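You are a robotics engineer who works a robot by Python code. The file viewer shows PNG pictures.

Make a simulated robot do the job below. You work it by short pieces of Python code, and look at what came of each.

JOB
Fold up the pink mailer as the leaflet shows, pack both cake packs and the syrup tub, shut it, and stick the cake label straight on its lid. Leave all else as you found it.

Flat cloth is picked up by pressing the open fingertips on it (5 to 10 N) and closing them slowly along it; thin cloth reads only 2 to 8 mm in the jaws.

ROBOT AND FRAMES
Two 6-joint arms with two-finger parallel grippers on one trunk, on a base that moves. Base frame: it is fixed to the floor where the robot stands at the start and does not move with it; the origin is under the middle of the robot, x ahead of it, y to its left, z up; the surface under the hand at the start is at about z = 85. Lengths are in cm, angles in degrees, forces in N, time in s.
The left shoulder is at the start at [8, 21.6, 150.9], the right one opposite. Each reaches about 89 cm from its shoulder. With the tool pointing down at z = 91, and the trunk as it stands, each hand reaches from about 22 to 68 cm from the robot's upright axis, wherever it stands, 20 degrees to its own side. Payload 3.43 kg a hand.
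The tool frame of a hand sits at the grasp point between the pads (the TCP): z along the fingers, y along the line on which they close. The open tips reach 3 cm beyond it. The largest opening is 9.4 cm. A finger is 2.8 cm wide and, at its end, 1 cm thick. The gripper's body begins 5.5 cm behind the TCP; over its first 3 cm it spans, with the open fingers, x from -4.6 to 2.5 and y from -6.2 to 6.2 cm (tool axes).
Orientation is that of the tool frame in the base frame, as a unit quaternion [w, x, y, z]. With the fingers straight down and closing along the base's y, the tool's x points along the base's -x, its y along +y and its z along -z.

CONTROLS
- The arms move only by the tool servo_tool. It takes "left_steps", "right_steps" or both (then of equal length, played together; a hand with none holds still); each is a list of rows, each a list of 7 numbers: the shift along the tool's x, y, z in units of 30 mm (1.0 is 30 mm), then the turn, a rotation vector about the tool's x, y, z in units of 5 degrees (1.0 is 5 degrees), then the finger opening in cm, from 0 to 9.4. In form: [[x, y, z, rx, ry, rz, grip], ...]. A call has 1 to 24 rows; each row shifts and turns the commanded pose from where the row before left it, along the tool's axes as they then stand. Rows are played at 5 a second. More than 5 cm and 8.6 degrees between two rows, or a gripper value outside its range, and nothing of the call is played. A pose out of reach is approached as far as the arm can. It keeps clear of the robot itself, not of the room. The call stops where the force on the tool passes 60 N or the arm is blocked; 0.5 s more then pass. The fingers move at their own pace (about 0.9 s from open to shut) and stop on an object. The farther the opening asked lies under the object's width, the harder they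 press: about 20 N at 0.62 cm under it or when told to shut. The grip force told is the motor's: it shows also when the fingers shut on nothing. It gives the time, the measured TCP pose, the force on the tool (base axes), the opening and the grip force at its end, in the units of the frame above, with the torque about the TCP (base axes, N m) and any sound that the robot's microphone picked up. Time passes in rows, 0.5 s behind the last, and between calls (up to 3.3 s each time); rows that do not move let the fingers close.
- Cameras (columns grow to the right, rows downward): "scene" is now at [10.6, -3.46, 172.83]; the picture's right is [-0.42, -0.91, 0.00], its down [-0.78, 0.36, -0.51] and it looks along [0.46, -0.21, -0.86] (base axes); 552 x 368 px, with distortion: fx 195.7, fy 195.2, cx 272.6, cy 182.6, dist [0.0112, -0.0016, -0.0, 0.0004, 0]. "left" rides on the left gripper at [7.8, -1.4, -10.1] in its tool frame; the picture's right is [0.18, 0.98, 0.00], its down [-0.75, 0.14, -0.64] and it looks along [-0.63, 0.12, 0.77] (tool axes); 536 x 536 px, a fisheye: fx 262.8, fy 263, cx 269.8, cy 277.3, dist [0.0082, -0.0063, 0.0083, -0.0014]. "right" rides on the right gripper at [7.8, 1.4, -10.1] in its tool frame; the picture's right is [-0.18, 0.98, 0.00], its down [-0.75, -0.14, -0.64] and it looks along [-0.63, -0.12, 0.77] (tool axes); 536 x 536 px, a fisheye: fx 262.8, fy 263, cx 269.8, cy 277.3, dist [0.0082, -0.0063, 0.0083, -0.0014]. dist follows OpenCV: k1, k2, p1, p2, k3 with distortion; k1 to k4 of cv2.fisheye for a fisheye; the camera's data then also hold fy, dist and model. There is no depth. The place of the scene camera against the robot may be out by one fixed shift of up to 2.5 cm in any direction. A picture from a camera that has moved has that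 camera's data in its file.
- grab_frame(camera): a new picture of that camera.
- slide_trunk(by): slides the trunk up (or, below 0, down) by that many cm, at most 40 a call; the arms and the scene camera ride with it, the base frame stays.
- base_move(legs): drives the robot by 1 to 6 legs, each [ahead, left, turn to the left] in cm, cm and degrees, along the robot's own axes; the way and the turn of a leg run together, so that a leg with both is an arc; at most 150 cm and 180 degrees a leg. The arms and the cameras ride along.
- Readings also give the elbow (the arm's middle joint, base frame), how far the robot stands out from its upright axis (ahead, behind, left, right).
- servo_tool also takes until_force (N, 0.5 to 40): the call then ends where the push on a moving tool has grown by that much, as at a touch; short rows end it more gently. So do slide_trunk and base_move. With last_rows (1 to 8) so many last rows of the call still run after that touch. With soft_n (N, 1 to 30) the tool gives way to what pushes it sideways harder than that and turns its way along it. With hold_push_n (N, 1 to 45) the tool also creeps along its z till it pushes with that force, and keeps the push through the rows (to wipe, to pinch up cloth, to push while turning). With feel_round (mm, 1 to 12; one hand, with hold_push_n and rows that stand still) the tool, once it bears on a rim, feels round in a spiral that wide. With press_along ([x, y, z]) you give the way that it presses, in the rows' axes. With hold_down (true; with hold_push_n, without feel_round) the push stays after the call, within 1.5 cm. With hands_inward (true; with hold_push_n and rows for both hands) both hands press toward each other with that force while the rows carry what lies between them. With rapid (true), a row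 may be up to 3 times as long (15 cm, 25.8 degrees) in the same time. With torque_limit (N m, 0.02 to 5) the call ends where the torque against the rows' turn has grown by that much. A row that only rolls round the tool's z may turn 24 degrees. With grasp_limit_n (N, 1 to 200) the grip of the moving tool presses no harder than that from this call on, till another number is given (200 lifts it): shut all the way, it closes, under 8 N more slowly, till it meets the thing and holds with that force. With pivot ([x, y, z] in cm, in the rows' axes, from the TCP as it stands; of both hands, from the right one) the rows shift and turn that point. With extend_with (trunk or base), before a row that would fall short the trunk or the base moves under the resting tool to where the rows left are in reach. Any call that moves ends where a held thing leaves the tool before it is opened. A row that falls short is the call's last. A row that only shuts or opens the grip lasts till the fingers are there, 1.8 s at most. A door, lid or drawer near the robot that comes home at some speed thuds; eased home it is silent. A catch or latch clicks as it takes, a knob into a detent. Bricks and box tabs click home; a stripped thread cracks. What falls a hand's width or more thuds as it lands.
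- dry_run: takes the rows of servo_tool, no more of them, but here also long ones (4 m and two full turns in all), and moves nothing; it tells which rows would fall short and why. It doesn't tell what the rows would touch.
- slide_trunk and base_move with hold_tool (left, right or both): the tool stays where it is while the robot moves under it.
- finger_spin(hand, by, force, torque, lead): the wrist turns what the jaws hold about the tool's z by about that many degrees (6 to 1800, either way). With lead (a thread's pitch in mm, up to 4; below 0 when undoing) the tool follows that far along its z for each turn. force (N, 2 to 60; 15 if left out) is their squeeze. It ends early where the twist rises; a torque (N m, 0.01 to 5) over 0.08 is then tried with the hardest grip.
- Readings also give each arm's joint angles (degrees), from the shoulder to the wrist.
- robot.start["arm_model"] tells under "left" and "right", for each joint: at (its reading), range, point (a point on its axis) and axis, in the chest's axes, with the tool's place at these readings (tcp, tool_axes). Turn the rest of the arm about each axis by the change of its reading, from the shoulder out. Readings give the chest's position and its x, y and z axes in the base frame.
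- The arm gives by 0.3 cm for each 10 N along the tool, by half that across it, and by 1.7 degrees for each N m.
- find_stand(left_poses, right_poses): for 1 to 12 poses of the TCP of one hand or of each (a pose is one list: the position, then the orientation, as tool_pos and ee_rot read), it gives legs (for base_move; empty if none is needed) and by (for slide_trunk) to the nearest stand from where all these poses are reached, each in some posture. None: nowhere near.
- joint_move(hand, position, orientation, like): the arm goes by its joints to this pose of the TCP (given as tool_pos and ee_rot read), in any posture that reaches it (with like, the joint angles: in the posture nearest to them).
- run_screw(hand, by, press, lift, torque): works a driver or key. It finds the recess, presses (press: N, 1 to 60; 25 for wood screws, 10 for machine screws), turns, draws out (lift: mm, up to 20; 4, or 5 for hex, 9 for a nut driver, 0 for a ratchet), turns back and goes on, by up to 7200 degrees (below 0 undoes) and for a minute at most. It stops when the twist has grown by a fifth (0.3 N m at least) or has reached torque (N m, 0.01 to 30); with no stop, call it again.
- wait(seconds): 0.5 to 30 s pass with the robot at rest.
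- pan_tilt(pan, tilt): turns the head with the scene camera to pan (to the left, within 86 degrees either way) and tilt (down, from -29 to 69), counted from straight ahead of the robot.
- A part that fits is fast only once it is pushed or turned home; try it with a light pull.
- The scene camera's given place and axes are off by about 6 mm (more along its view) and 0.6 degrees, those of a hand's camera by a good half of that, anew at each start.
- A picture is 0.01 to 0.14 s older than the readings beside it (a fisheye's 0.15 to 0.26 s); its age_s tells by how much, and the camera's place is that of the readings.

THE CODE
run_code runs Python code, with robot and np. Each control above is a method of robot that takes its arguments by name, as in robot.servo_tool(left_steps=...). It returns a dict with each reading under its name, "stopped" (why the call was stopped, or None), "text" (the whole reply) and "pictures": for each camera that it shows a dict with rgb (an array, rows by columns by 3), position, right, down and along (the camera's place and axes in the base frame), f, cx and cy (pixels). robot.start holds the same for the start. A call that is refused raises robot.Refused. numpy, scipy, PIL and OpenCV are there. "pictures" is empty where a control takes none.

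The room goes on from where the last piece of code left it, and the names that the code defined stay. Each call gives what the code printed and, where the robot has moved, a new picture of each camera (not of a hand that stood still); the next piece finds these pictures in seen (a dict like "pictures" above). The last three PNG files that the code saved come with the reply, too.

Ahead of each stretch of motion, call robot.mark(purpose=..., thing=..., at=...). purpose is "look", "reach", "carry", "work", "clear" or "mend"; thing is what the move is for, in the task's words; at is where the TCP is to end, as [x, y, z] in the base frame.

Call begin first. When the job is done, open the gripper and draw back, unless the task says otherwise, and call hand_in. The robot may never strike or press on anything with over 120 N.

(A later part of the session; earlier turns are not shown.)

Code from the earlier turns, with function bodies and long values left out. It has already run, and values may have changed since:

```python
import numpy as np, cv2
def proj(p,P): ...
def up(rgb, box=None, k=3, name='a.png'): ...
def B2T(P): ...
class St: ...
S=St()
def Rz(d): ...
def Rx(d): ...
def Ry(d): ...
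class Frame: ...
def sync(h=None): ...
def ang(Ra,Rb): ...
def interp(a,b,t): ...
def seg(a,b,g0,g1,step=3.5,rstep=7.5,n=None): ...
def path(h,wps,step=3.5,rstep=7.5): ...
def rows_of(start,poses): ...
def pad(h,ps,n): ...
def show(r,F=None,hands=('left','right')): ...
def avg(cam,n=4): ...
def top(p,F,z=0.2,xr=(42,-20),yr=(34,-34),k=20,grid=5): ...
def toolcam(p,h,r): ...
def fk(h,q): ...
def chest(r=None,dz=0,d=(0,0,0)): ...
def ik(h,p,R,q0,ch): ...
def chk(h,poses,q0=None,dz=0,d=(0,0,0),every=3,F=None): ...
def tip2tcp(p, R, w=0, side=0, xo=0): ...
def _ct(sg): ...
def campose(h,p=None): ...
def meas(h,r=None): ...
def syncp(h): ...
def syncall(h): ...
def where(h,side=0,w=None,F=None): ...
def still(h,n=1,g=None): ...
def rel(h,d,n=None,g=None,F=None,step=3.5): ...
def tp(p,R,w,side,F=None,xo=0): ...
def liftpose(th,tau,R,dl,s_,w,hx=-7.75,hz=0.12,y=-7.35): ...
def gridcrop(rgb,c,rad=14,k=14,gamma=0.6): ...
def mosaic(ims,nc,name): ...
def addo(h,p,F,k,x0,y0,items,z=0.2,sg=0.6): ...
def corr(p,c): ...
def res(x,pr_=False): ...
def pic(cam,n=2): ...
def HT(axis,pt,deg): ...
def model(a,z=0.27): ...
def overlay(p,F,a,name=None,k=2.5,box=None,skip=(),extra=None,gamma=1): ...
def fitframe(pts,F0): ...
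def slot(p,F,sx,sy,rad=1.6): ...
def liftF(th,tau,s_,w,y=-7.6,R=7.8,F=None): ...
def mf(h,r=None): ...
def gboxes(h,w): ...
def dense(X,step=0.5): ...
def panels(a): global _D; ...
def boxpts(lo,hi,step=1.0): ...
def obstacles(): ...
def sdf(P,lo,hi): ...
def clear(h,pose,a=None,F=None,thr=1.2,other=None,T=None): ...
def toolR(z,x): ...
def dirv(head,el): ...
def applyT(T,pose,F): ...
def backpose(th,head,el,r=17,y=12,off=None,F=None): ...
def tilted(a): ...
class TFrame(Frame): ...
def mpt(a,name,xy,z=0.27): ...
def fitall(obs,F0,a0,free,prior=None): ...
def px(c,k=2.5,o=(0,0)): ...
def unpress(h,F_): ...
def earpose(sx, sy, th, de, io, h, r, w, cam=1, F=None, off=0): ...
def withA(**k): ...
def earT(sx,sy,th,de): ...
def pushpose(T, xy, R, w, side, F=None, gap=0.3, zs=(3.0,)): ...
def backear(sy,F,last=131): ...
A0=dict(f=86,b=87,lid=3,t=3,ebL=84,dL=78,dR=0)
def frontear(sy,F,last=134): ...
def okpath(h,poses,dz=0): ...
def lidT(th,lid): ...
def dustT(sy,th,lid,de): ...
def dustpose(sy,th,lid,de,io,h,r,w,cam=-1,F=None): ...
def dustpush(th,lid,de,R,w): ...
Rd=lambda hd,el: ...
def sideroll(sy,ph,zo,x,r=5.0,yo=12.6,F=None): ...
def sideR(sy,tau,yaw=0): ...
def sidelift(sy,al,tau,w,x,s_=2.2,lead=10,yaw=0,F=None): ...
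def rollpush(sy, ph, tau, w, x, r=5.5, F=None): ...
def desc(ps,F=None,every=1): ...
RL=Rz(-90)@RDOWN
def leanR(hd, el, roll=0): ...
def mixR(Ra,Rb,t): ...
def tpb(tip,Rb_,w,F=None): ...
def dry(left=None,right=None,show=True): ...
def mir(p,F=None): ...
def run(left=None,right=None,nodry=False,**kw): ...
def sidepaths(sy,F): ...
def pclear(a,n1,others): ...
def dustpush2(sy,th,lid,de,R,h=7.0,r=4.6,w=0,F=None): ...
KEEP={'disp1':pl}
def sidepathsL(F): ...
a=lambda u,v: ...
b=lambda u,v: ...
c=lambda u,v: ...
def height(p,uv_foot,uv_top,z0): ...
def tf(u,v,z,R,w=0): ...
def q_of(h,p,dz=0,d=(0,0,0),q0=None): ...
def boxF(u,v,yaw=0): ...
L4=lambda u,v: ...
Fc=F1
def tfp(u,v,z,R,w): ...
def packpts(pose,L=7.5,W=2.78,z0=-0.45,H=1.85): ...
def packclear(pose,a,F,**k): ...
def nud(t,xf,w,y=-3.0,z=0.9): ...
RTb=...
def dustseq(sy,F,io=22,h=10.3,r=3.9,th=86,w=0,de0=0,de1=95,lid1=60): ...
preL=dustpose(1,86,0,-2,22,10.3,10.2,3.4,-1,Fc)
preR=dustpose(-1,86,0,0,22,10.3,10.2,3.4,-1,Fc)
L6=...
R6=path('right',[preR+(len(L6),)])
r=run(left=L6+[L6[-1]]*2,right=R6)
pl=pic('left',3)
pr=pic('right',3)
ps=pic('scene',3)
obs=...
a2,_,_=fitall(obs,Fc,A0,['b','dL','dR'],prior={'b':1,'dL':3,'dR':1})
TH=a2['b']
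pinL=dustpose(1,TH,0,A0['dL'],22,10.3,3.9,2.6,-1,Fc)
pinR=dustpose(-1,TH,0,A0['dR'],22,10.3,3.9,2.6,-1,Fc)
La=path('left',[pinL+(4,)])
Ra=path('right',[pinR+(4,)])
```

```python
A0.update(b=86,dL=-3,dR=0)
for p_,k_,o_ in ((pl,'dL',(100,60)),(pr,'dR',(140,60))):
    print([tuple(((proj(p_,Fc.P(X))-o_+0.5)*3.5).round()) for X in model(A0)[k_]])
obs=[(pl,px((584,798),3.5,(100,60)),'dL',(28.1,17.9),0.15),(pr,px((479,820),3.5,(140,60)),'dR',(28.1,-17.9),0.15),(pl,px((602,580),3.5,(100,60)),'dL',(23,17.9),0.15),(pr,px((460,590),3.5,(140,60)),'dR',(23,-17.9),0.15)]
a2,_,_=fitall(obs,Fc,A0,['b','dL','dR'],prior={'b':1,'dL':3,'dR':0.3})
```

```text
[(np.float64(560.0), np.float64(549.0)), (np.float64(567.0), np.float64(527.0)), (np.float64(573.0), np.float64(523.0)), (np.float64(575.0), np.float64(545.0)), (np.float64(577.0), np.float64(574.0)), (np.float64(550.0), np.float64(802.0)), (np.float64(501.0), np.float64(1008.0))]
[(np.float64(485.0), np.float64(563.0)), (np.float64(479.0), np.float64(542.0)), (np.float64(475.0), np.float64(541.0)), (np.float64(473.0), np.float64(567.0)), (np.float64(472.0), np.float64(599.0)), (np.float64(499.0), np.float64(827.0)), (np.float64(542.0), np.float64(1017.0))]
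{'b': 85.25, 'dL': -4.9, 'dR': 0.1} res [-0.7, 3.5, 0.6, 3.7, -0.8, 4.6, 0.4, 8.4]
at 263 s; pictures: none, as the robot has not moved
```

```python
TH=85.3;A0.update(b=TH,dL=-4.5,dR=0)
pinL=dustpose(1,TH,0,A0['dL'],22,10.3,3.9,2.6,-1,Fc);pinR=dustpose(-1,TH,0,A0['dR'],22,10.3,3.9,2.6,-1,Fc)
La=path('left',[pinL+(4,)]);Ra=path('right',[pinR+(4,)])
robot.mark(purpose='reach',thing='pink mailer (both dust flaps)',at=[float(x) for x in pinL[0]])
r=run(left=La+[La[-1]],right=Ra,quiet=True)
r=run(left=still('left',5,g=0),right=still('right',5,g=0),grasp_limit_n=14)
print(where('left'),where('right'),mf('left'),mf('right'))
pl=pic('left',2);pr=pic('right',2)
overlay(pl,Fc,A0,'b.png',k=3,box=(100,60,400,340));overlay(pr,Fc,A0,'c.png',k=3,box=(140,60,440,340))
```

```text
t 267.4 stopped: None
  left pos [ 9.96 15.95 20.81] z [-0.11 -0.37 -0.92] y [ 0.99 -0.08 -0.09] F [ 0.7 -0.6 -0.1] M [0.03 0.01 0.  ] w 0.66 gf 15.8 err [ 0.05 -0.21 -0.22] 0.3 q [2.8, 38.2, 0.0, 66.3, 23.0, -110.3, -88.7]
  right pos [  9.62 -16.21  21.13] z [-0.08  0.38 -0.92] y [-1.   -0.    0.09] F [ 0.2 -0.1  1.1] M [0.   0.   0.03] w 0.66 gf 17.4 err [ 0.1  -0.04  0.07] 0.7 q [1.6, 38.0, 0.0, 66.9, 23.5, -109.6, -84.6]
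  > left joints allow a turn about the tool's z of: [80.0, -260.0]
  > right joints allow a turn about the tool's z of: [250.0, -80.0]
[ 9.62 14.82 18.15] [  9.36 -14.96  18.38] [ 0.13 -0.09 -0.03] [-0.17  0.17  0.63]
at 267 s; pictures: scene, right, left, b.png, c.png
```

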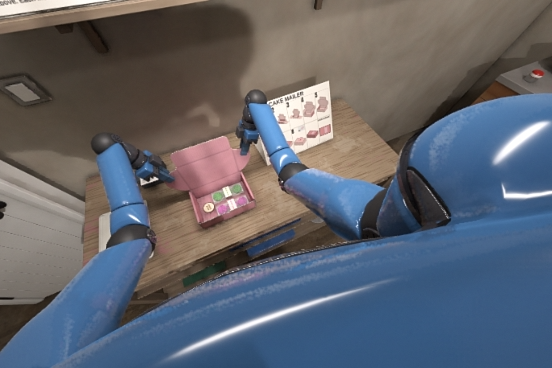

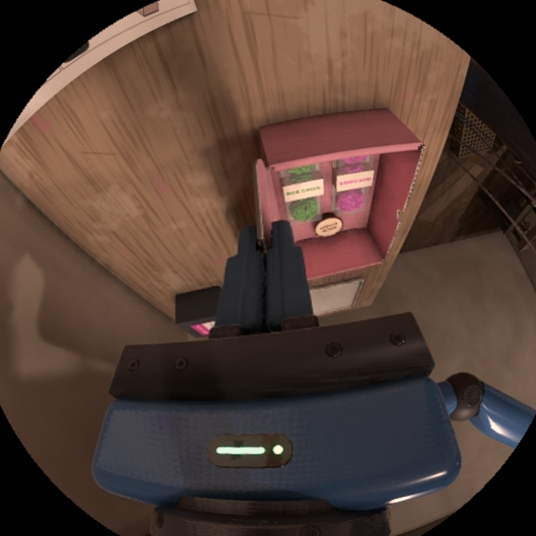

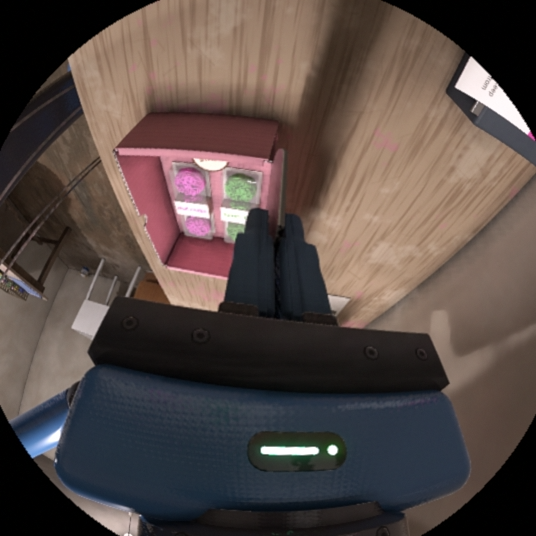

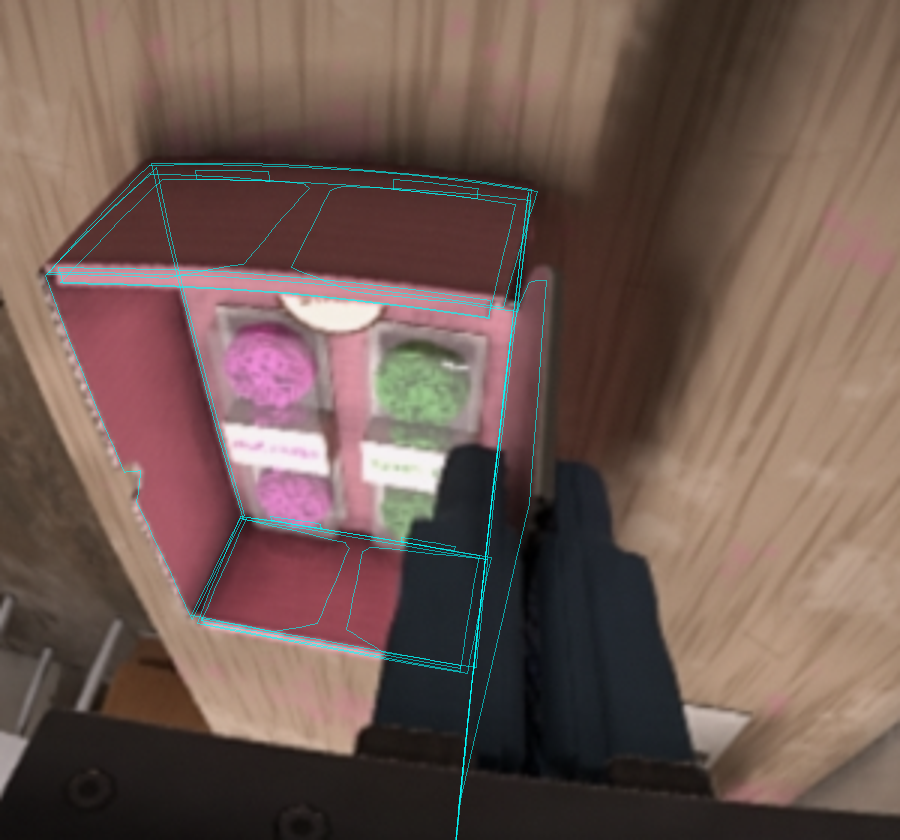

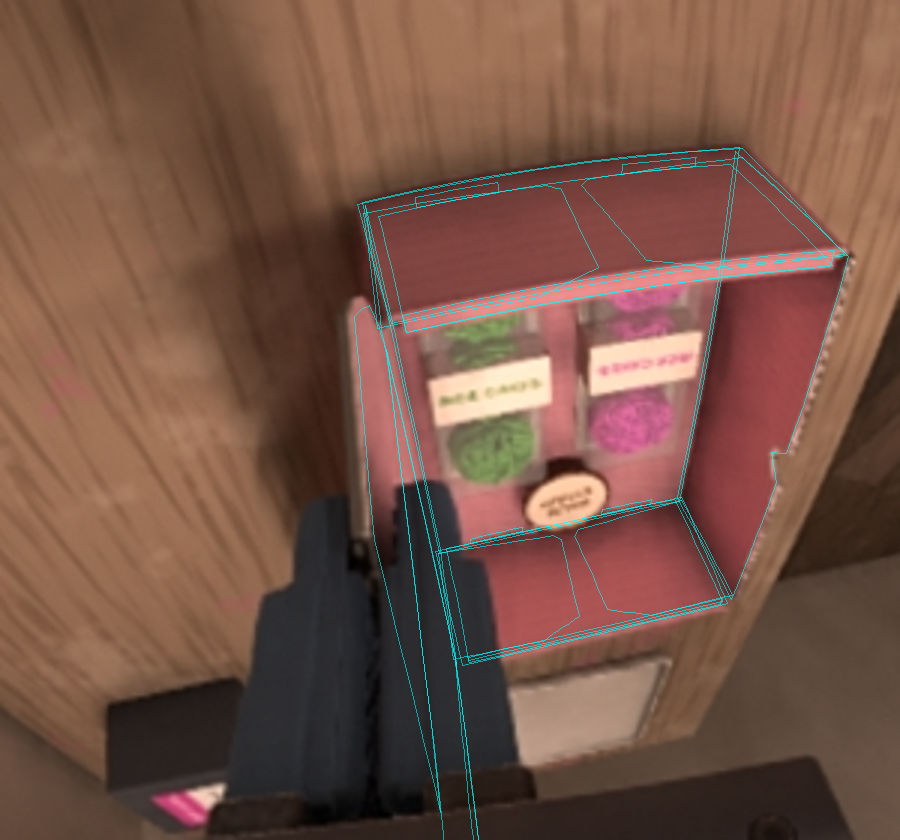

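```python
def F4(F): T=np.eye(4);T[:3,:3]=F.R;T[:3,3]=F.o;return T
def carryT(pose,T0,T1,F,w=0):
    M=F4(F)@T1@np.linalg.inv(T0)@np.linalg.inv(F4(F));return (M[:3,:3]@pose[0]+M[:3,3],M[:3,:3]@pose[1],w)
PZ={}
for h in ('left','right'):
    p=(campose(h)[0]+np.array(S.r[h+'_tool_pos']))/2;S.cmd[h]=(p,S.cmd[h][1]);PZ[h]=S.cmd[h]
de0={'left':A0['dL'],'right':0};SY={'left':1,'right':-1}
def dpose(h,lid,de,th=None,w=0): return carryT(PZ[h],dustT(SY[h],TH,0,de0[h]),dustT(SY[h],TH if th is None else th,lid,de),Fc,w)
TW={h:[dpose(h,0,de) for de in np.linspace(de0[h],95,17)[1:]] for h in SY}
CL={h:[dpose(h,g,95) for g in np.linspace(0,60,13)[1:]] for h in SY}
t=dry(left=TW['left']+CL['left'],right=TW['right']+CL['right'])
for i in (7,15): print(clear('left',TW['left'][i][:2]+(0.66,),withA(dL=de0['left']+(95-de0['left'])*(i+1)/16,dR=95*(i+1)/16),Fc,2,other=TW['right'][i]))
robot.mark(purpose='work',thing='pink mailer (fold both dust flaps in)',at=[float(x) for x in TW['left'][-1][0]])
r=run(left=TW['left']+[TW['left'][-1]]*2,right=TW['right'])
print(where('left'),where('right'),mf('left'),mf('right'))
pl=pic('left',2);pr=pic('right',2);ps=pic('scene',2);a_=withA(dL=95,dR=95)
overlay(pl,Fc,a_,'b.png',k=2);overlay(pr,Fc,a_,'c.png',k=2);overlay(ps,Fc,a_,'a.png',k=9,box=(150,125,275,240))
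```

```text
every row is in reach
['dL:f-u 0.1']
['t:body 1.9', 'dL:f-u 0.1']
t 271.1 stopped: None
  left pos [ 4.82 10.95 21.32] z [ 0.29  0.04 -0.96] y [-0.09  1.    0.01] F [-0.5  2.5 -1.2] M [-0.03  0.01  0.07] w 0.66 gf 15.8 err [0.1  0.14 0.03] 0.6 q [-13.9, 19.5, 0.0, 99.6, -6.6, -103.3, 17.6]
  right pos [  4.53 -10.63  21.62] z [ 0.29 -0.03 -0.96] y [ 0.09  1.   -0.  ] F [ 0.1 -3.1 -0.7] M [ 0.02 -0.06 -0.04] w 0.66 gf 17.2 err [-0.02  0.17  0.07] 0.7 q [-15.5, 20.3, 0.0, 98.9, -6.0, -103.4, 17.5]
  > left joints allow a turn about the tool's z of: [190.0, -150.0]
  > right joints allow a turn about the tool's z of: [150.0, -190.0]
[ 5.63 11.03 18.61] [  5.4  -10.83  18.68] [ 0.75  2.69 -0.7 ] [ 0.08 -2.47 -0.91]
at 271 s; pictures: scene, right, left, b.png, c.png, a.png
```

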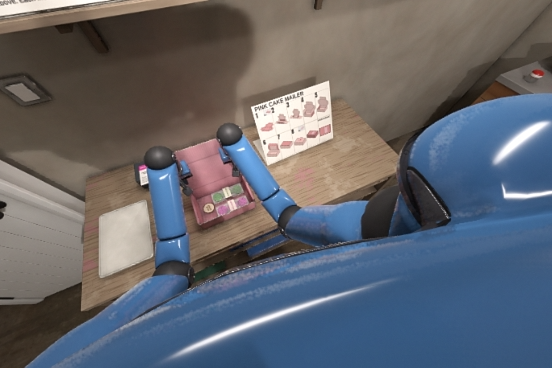

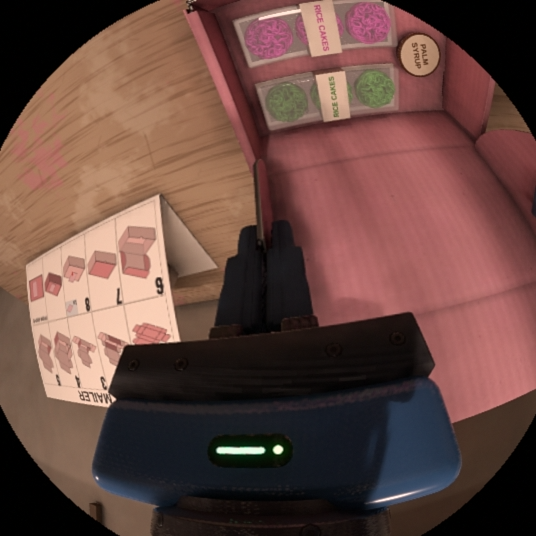

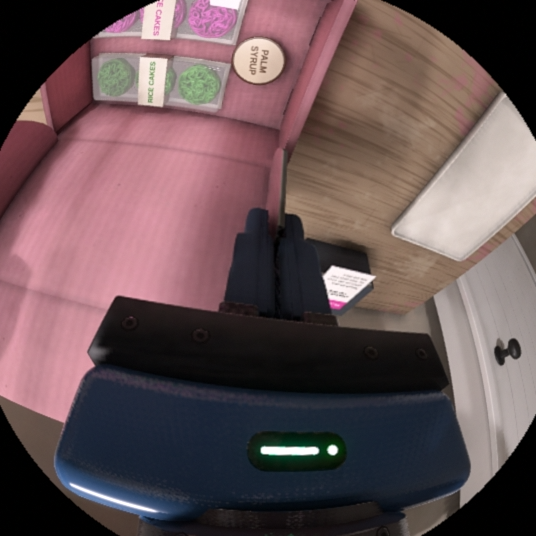

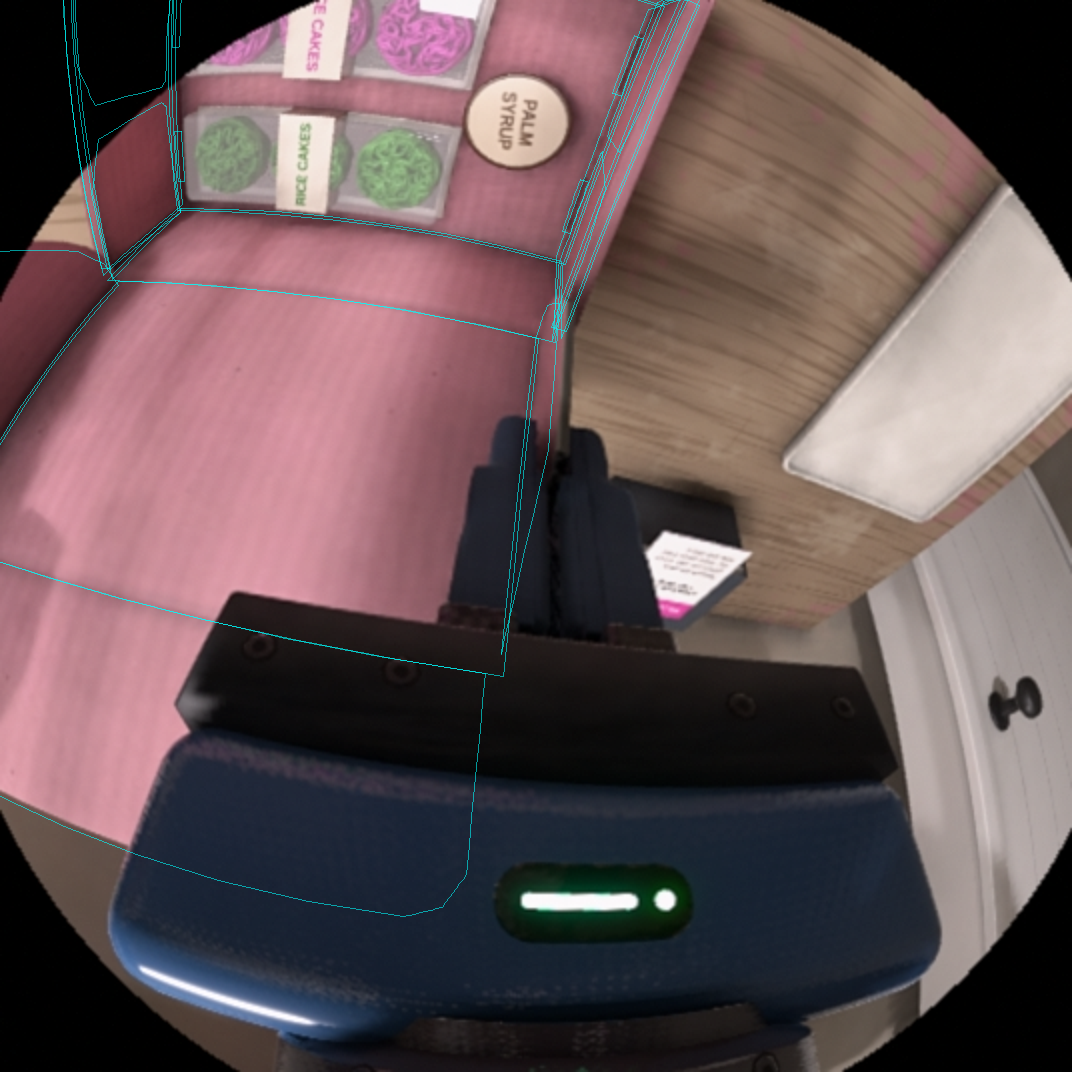

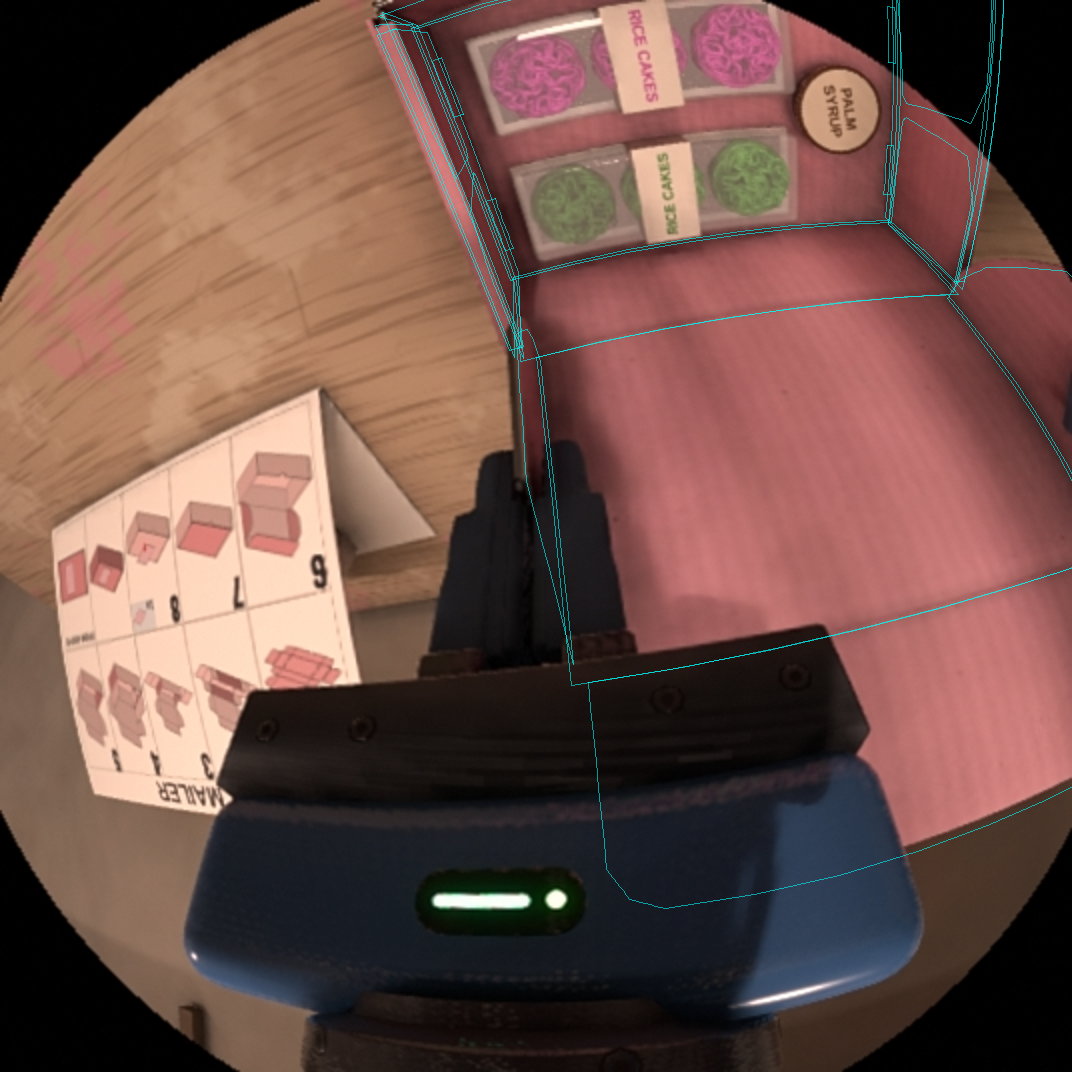

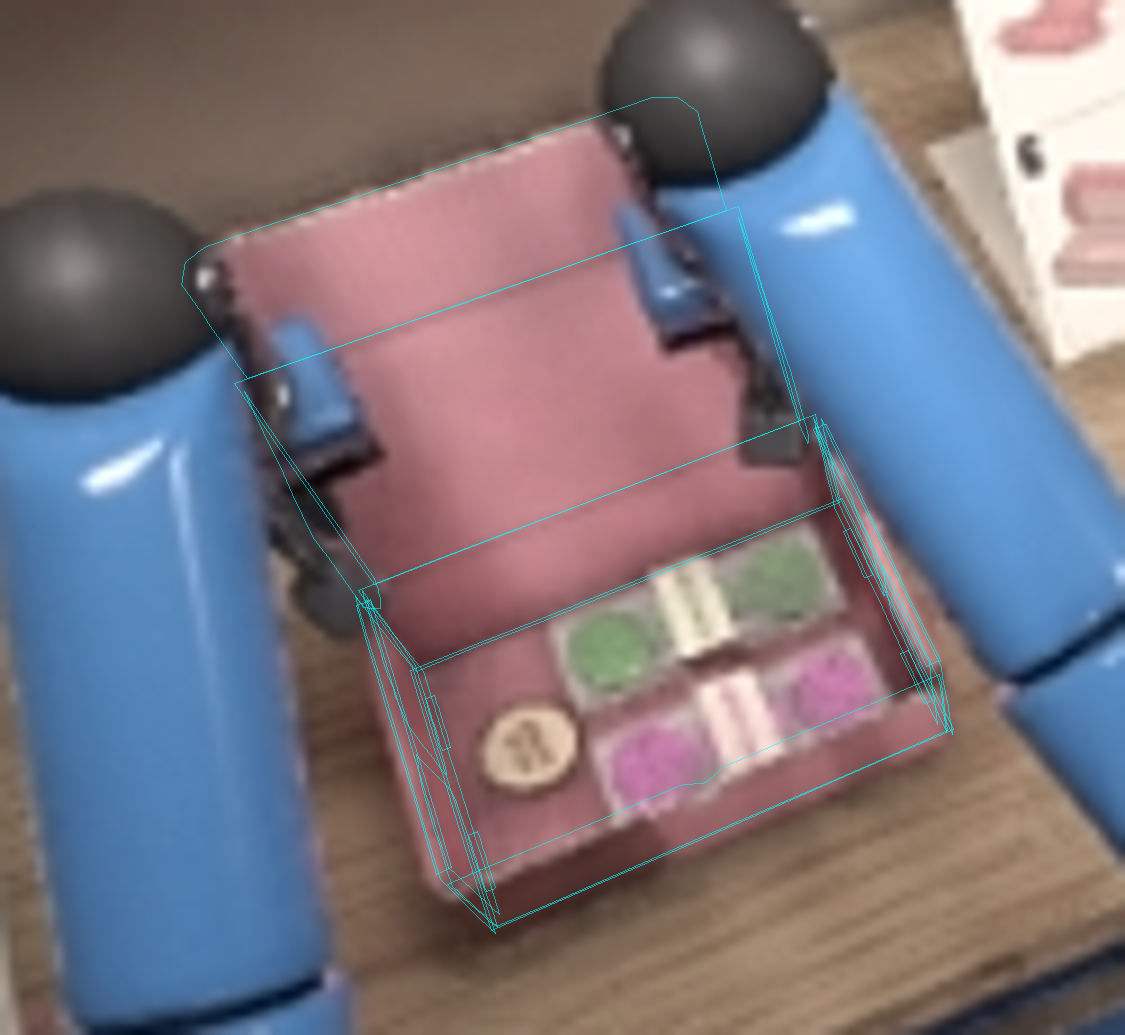

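```python
import inspect
desc(CL['left']) if isinstance(CL['left'][0],tuple) else print(np.round(CL['left'],2))
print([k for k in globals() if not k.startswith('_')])
for h in ('left','right'):
    where(h,F=Fc)
p=pic('scene',2)
overlay(p,Fc,withA(dL=95,dR=95,lid=0),'a.png',k=7,box=(135,105,290,240))
```

```text
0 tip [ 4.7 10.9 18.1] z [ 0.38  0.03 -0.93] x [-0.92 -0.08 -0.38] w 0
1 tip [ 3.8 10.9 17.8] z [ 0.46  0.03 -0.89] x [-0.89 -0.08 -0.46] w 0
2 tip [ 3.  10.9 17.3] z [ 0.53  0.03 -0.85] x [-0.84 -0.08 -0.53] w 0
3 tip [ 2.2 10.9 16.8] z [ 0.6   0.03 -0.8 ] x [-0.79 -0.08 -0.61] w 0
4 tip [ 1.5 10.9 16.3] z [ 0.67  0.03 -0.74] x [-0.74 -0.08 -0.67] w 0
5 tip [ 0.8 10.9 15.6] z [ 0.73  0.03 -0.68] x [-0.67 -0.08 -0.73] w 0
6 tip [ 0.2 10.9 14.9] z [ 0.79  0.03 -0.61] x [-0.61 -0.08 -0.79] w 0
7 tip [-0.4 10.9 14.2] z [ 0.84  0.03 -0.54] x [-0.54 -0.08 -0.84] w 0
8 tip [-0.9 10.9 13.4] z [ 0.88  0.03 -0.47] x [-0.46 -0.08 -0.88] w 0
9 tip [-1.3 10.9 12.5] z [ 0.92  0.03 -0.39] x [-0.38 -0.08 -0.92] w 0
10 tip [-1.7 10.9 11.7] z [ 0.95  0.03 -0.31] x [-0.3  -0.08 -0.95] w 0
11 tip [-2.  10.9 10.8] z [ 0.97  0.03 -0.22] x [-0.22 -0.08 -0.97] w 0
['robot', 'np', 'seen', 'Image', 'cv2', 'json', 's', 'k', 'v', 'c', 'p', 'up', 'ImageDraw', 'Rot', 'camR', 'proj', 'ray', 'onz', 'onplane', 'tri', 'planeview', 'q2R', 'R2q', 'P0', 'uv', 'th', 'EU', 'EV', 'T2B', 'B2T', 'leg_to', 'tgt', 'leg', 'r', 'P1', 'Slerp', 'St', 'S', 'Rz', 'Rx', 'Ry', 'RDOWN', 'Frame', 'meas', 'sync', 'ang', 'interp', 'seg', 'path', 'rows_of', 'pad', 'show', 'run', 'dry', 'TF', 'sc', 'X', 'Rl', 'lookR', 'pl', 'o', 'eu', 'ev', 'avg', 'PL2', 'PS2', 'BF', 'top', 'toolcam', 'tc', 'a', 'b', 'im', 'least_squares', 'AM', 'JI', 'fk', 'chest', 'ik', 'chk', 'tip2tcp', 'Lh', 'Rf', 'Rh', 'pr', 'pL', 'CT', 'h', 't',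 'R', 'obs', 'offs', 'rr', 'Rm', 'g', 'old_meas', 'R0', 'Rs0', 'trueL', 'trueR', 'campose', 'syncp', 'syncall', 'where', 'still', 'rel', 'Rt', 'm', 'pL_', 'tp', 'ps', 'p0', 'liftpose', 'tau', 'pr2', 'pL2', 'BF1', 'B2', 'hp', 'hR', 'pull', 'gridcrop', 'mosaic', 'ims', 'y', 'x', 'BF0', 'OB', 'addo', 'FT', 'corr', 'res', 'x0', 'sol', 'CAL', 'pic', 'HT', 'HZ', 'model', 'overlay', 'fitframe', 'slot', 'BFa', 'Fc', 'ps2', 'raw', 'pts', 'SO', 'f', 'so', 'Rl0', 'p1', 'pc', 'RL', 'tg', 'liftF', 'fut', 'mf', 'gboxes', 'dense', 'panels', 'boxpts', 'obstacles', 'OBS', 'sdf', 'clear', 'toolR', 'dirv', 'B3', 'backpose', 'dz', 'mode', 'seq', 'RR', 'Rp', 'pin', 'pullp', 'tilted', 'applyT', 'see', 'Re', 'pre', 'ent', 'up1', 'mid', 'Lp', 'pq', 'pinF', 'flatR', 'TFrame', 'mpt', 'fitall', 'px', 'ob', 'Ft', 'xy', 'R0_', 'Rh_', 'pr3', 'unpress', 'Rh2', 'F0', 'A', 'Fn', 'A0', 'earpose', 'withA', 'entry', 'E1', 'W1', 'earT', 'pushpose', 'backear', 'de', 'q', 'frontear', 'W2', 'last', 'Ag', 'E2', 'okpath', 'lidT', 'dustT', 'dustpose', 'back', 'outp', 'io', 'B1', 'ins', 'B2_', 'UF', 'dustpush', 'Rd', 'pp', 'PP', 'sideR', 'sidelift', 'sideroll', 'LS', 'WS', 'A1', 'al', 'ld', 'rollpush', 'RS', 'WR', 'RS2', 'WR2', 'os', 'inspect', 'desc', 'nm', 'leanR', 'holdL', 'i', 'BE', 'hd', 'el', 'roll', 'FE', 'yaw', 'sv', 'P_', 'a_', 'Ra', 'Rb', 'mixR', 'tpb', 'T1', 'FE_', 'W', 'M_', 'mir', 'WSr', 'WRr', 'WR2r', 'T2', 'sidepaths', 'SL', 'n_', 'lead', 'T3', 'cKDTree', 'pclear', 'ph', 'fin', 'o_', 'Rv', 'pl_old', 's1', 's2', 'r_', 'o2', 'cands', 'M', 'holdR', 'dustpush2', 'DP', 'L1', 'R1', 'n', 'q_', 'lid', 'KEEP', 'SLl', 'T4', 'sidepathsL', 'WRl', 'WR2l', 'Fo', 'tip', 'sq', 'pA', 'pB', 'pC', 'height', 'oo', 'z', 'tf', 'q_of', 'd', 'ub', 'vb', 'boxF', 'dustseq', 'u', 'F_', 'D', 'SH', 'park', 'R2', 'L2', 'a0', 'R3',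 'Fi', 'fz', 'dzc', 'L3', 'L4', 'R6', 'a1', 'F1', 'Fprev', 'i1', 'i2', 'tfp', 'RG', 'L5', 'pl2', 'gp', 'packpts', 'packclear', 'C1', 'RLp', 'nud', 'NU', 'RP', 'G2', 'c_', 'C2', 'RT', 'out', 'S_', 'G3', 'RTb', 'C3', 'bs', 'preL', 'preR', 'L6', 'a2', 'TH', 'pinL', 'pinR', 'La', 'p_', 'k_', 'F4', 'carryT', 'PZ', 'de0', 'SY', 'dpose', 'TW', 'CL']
at 271 s; pictures: a.png
```

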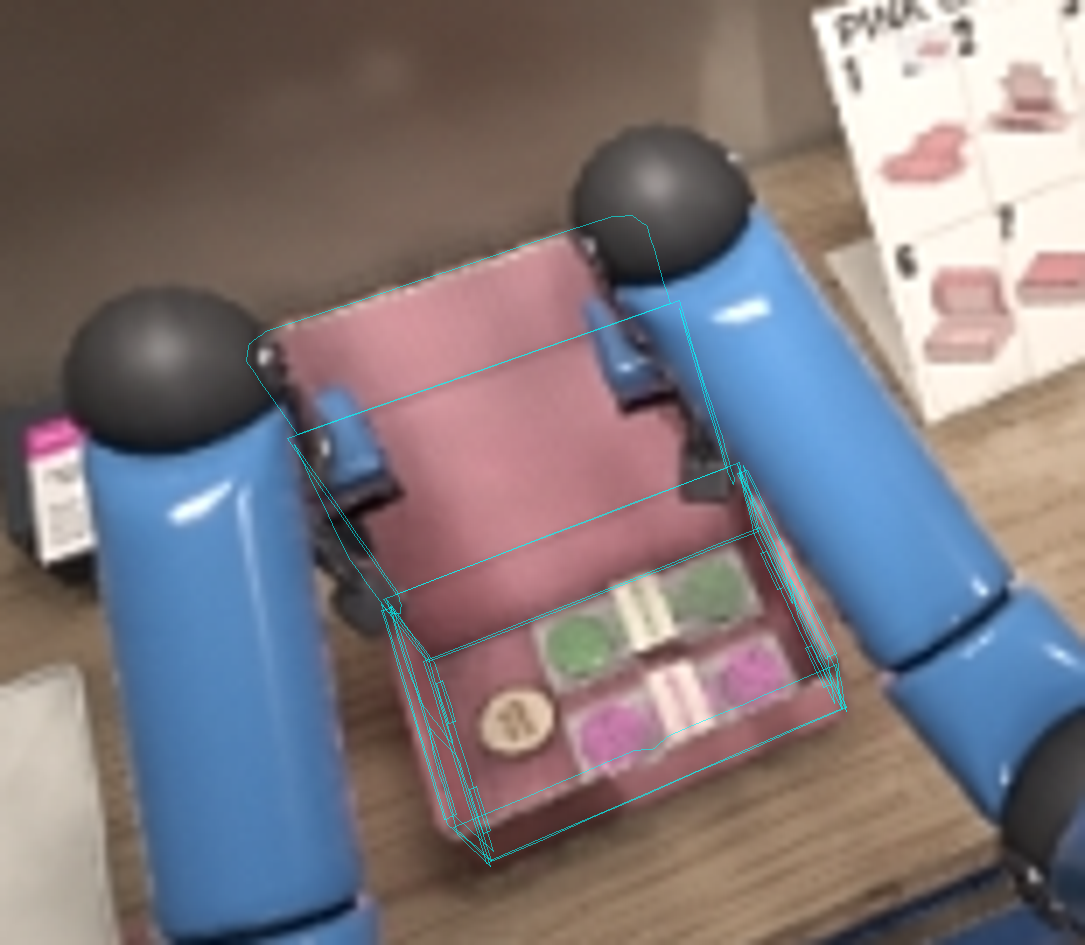

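```python
for i in (0,3,6,9,11):
    for h in ('left','right'):
        print(i,h,clear(h,CL[h][i],withA(dL=95,dR=95,lid=5*(i+1)),Fc,1.5))
pl=pic('left',2);pr=pic('right',2)
overlay(pl,Fc,withA(dL=95,dR=95,lid=0),'a.png',k=2)
overlay(pr,Fc,withA(dL=95,dR=95,lid=0),'b.png',k=2)
print(mf('left'),mf('right'))
```

```text
0 left ['dL:f- -0.2']
0 right ['dR:f+ -0.2']
3 left ['dL:f- -0.2']
3 right ['dR:f+ -0.2']
6 left ['dL:f- -0.2']
6 right ['dR:f+ -0.2']
9 left ['dL:f- -0.2']
9 right ['dR:f+u -0.2']
11 left ['oL:f+ 1.2', 'rL:f+ 1.1', 'iL:f+ 1.1', 'dL:f- -0.2']
11 right ['efR:f- 1.4', 'oR:f- 1.2', 'rR:f- 1.1', 'iR:f- 1.1', 'dR:f+ -0.2']
[ 0.75  2.69 -0.7 ] [ 0.08 -2.47 -0.91]
at 271 s; pictures: a.png, b.png
```

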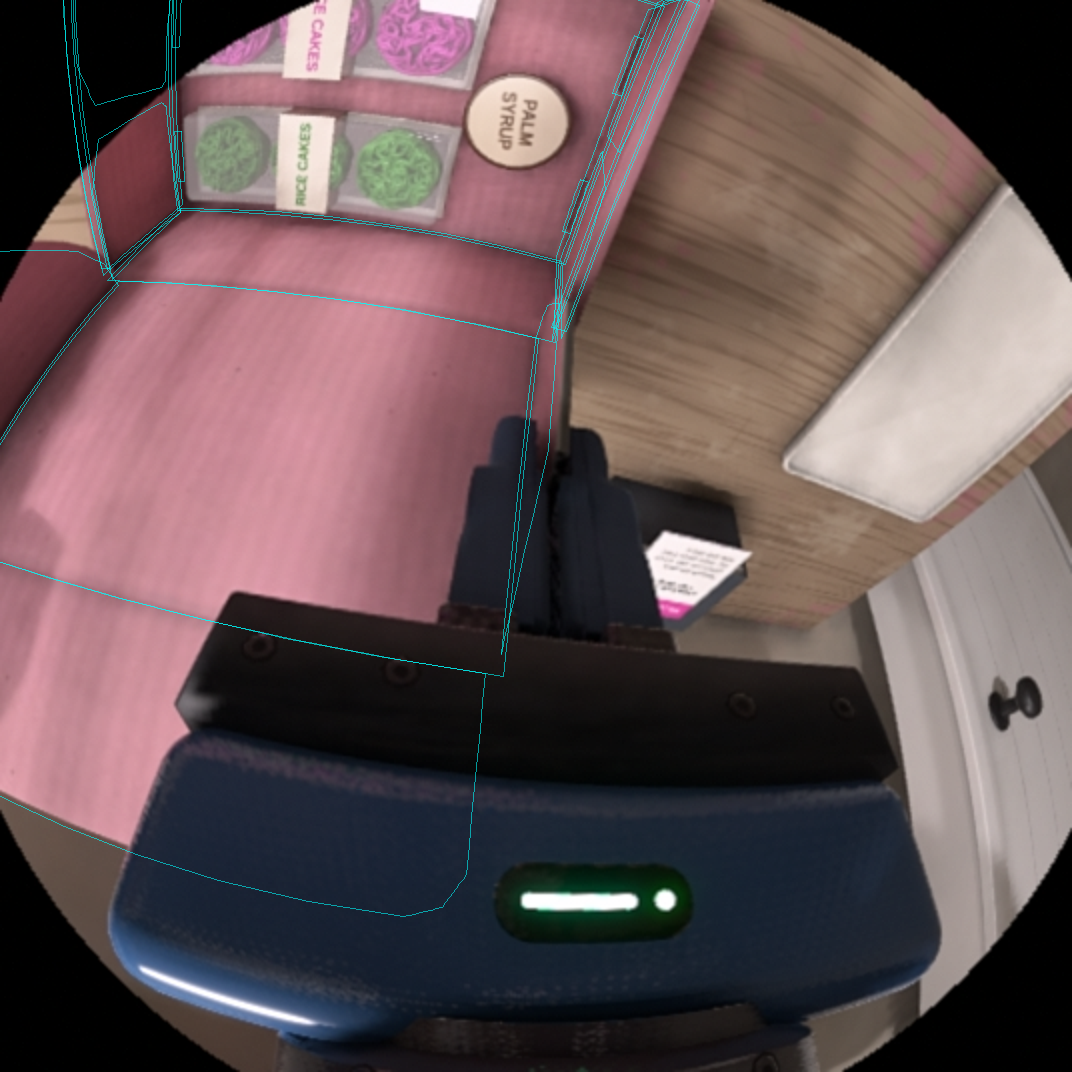

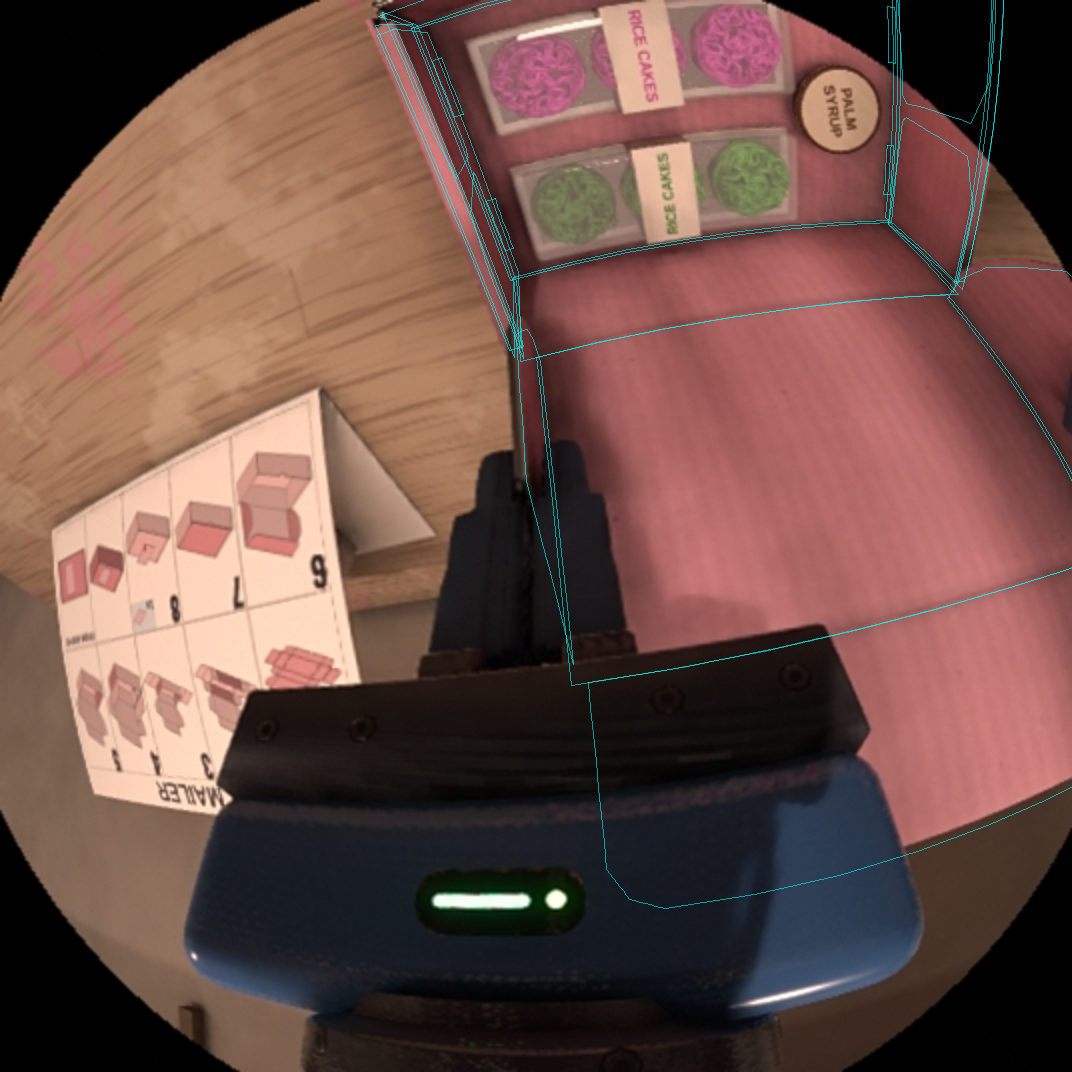

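```python
overlay(pl,Fc,withA(dL=95,dR=95,lid=0),'a.png',k=8,box=(230,110,330,260),gamma=0.7)
overlay(pr,Fc,withA(dL=95,dR=95,lid=0),'b.png',k=8,box=(215,120,315,270),gamma=0.7)
for h in ('left','right'):
    c=campose(h); print(h,Fc.inv(c[0]+3*c[1][:,2]).round(2),(Fc.R.T@c[1]).round(3).T, 'cmd',Fc.inv(S.cmd[h][0]+3*S.cmd[h][1][:,2]).round(2))
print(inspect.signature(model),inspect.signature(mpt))
m=model(withA(dL=95,dR=95,lid=0))
print(type(m), list(m.keys()) if isinstance(m,dict) else len(m))
```

```text
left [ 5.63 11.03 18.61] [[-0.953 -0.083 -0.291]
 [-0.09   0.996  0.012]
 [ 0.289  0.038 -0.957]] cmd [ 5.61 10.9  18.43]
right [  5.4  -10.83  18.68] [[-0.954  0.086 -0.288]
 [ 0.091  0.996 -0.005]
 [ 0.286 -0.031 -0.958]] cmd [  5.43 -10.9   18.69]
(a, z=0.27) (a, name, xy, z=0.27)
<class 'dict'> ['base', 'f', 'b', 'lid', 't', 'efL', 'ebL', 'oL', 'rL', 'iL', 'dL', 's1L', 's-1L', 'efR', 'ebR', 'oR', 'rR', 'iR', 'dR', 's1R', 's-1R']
at 271 s; pictures: a.png, b.png
```

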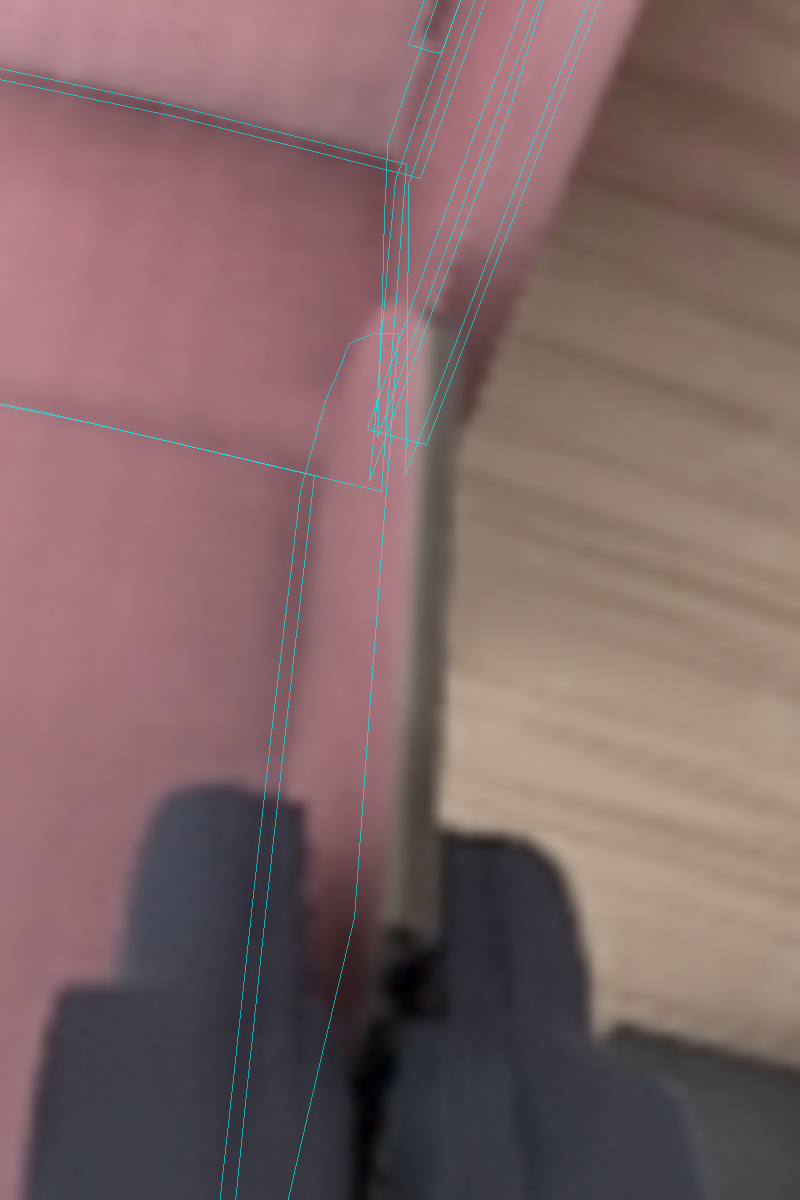

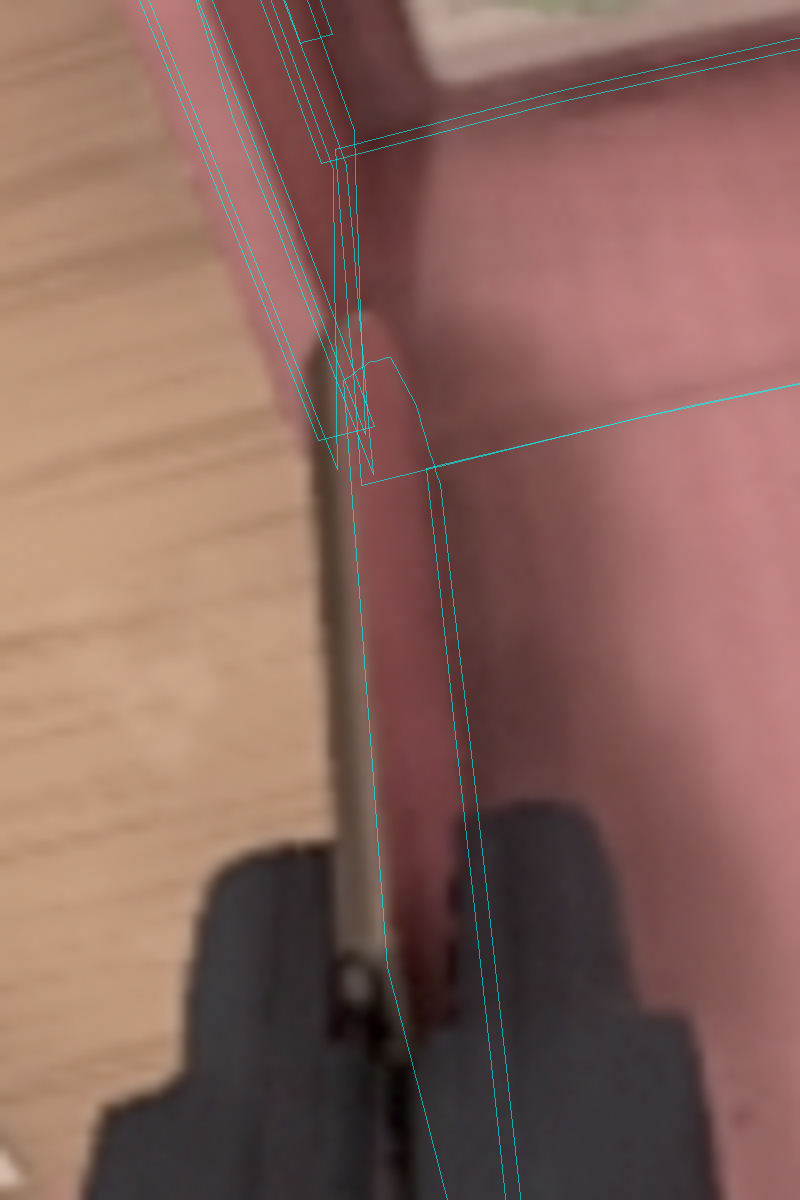

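```python
robot.mark(purpose='work',thing='pink mailer lid (dust flaps inside)',at=[float(x) for x in CL['right'][-1][0]])
r=run(left=CL['left'][:6],right=CL['right'][:6],quiet=True)
print(r['text'][:1500])
pl=pic('left',1);pr=pic('right',1);p=pic('scene',1)
a=withA(dL=95,dR=95,lid=30)
overlay(pl,Fc,a,'a.png',k=2)
overlay(pr,Fc,a,'b.png',k=2)
```

```text
time: 272.8
left_tool_pos: [39.59, -41.66, 102.93]
left_ee_rot: [0.392, 0.145, 0.904, -0.085]
left_ft_force: [-0.6, 3.5, 4.7]
left_moment: [-0.06, -0.06, 0.06]
left_width: 0.66
left_gripper_force: 15.4
left_joint angles: [-21.1, -7.3, 0.0, 115.6, -19.6, -65.0, 28.7]
left_elbow: [3.56, -13.93, 110.2]
right_tool_pos: [30.77, -61.43, 103.14]
right_ee_rot: [0.393, 0.231, 0.887, -0.079]
right_ft_force: [-2.3, -0.9, 3.0]
right_moment: [-0.01, -0.11, 0.0]
right_width: 0.65
right_gripper_force: 17.4
right_joint angles: [-22.9, -6.5, 0.0, 115.2, -19.4, -65.6, 28.7]
right_elbow: [-14.03, -54.19, 110.43]
left joints allow a turn about the tool's z of: [200.0, -140.0]
right joints allow a turn about the tool's z of: [140.0, -200.0]
trunk travel left (down, up): [-79.9, 4.1]
robot x, y, heading: [-11.53, -31.28, -24.3]
stands out: [54.5, 38.4, 34.5, 37.8]
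chest position: [-12.11, -30.97, 146.68]
chest axes: [[0.9102, -0.4142, 0.0013], [0.4142, 0.9102, 0.0001], [-0.0012, 0.0004, 1.0]]
head pan, tilt: [-24.5, 59.3]
at 273 s; pictures: scene, right, left, a.png, b.png
```

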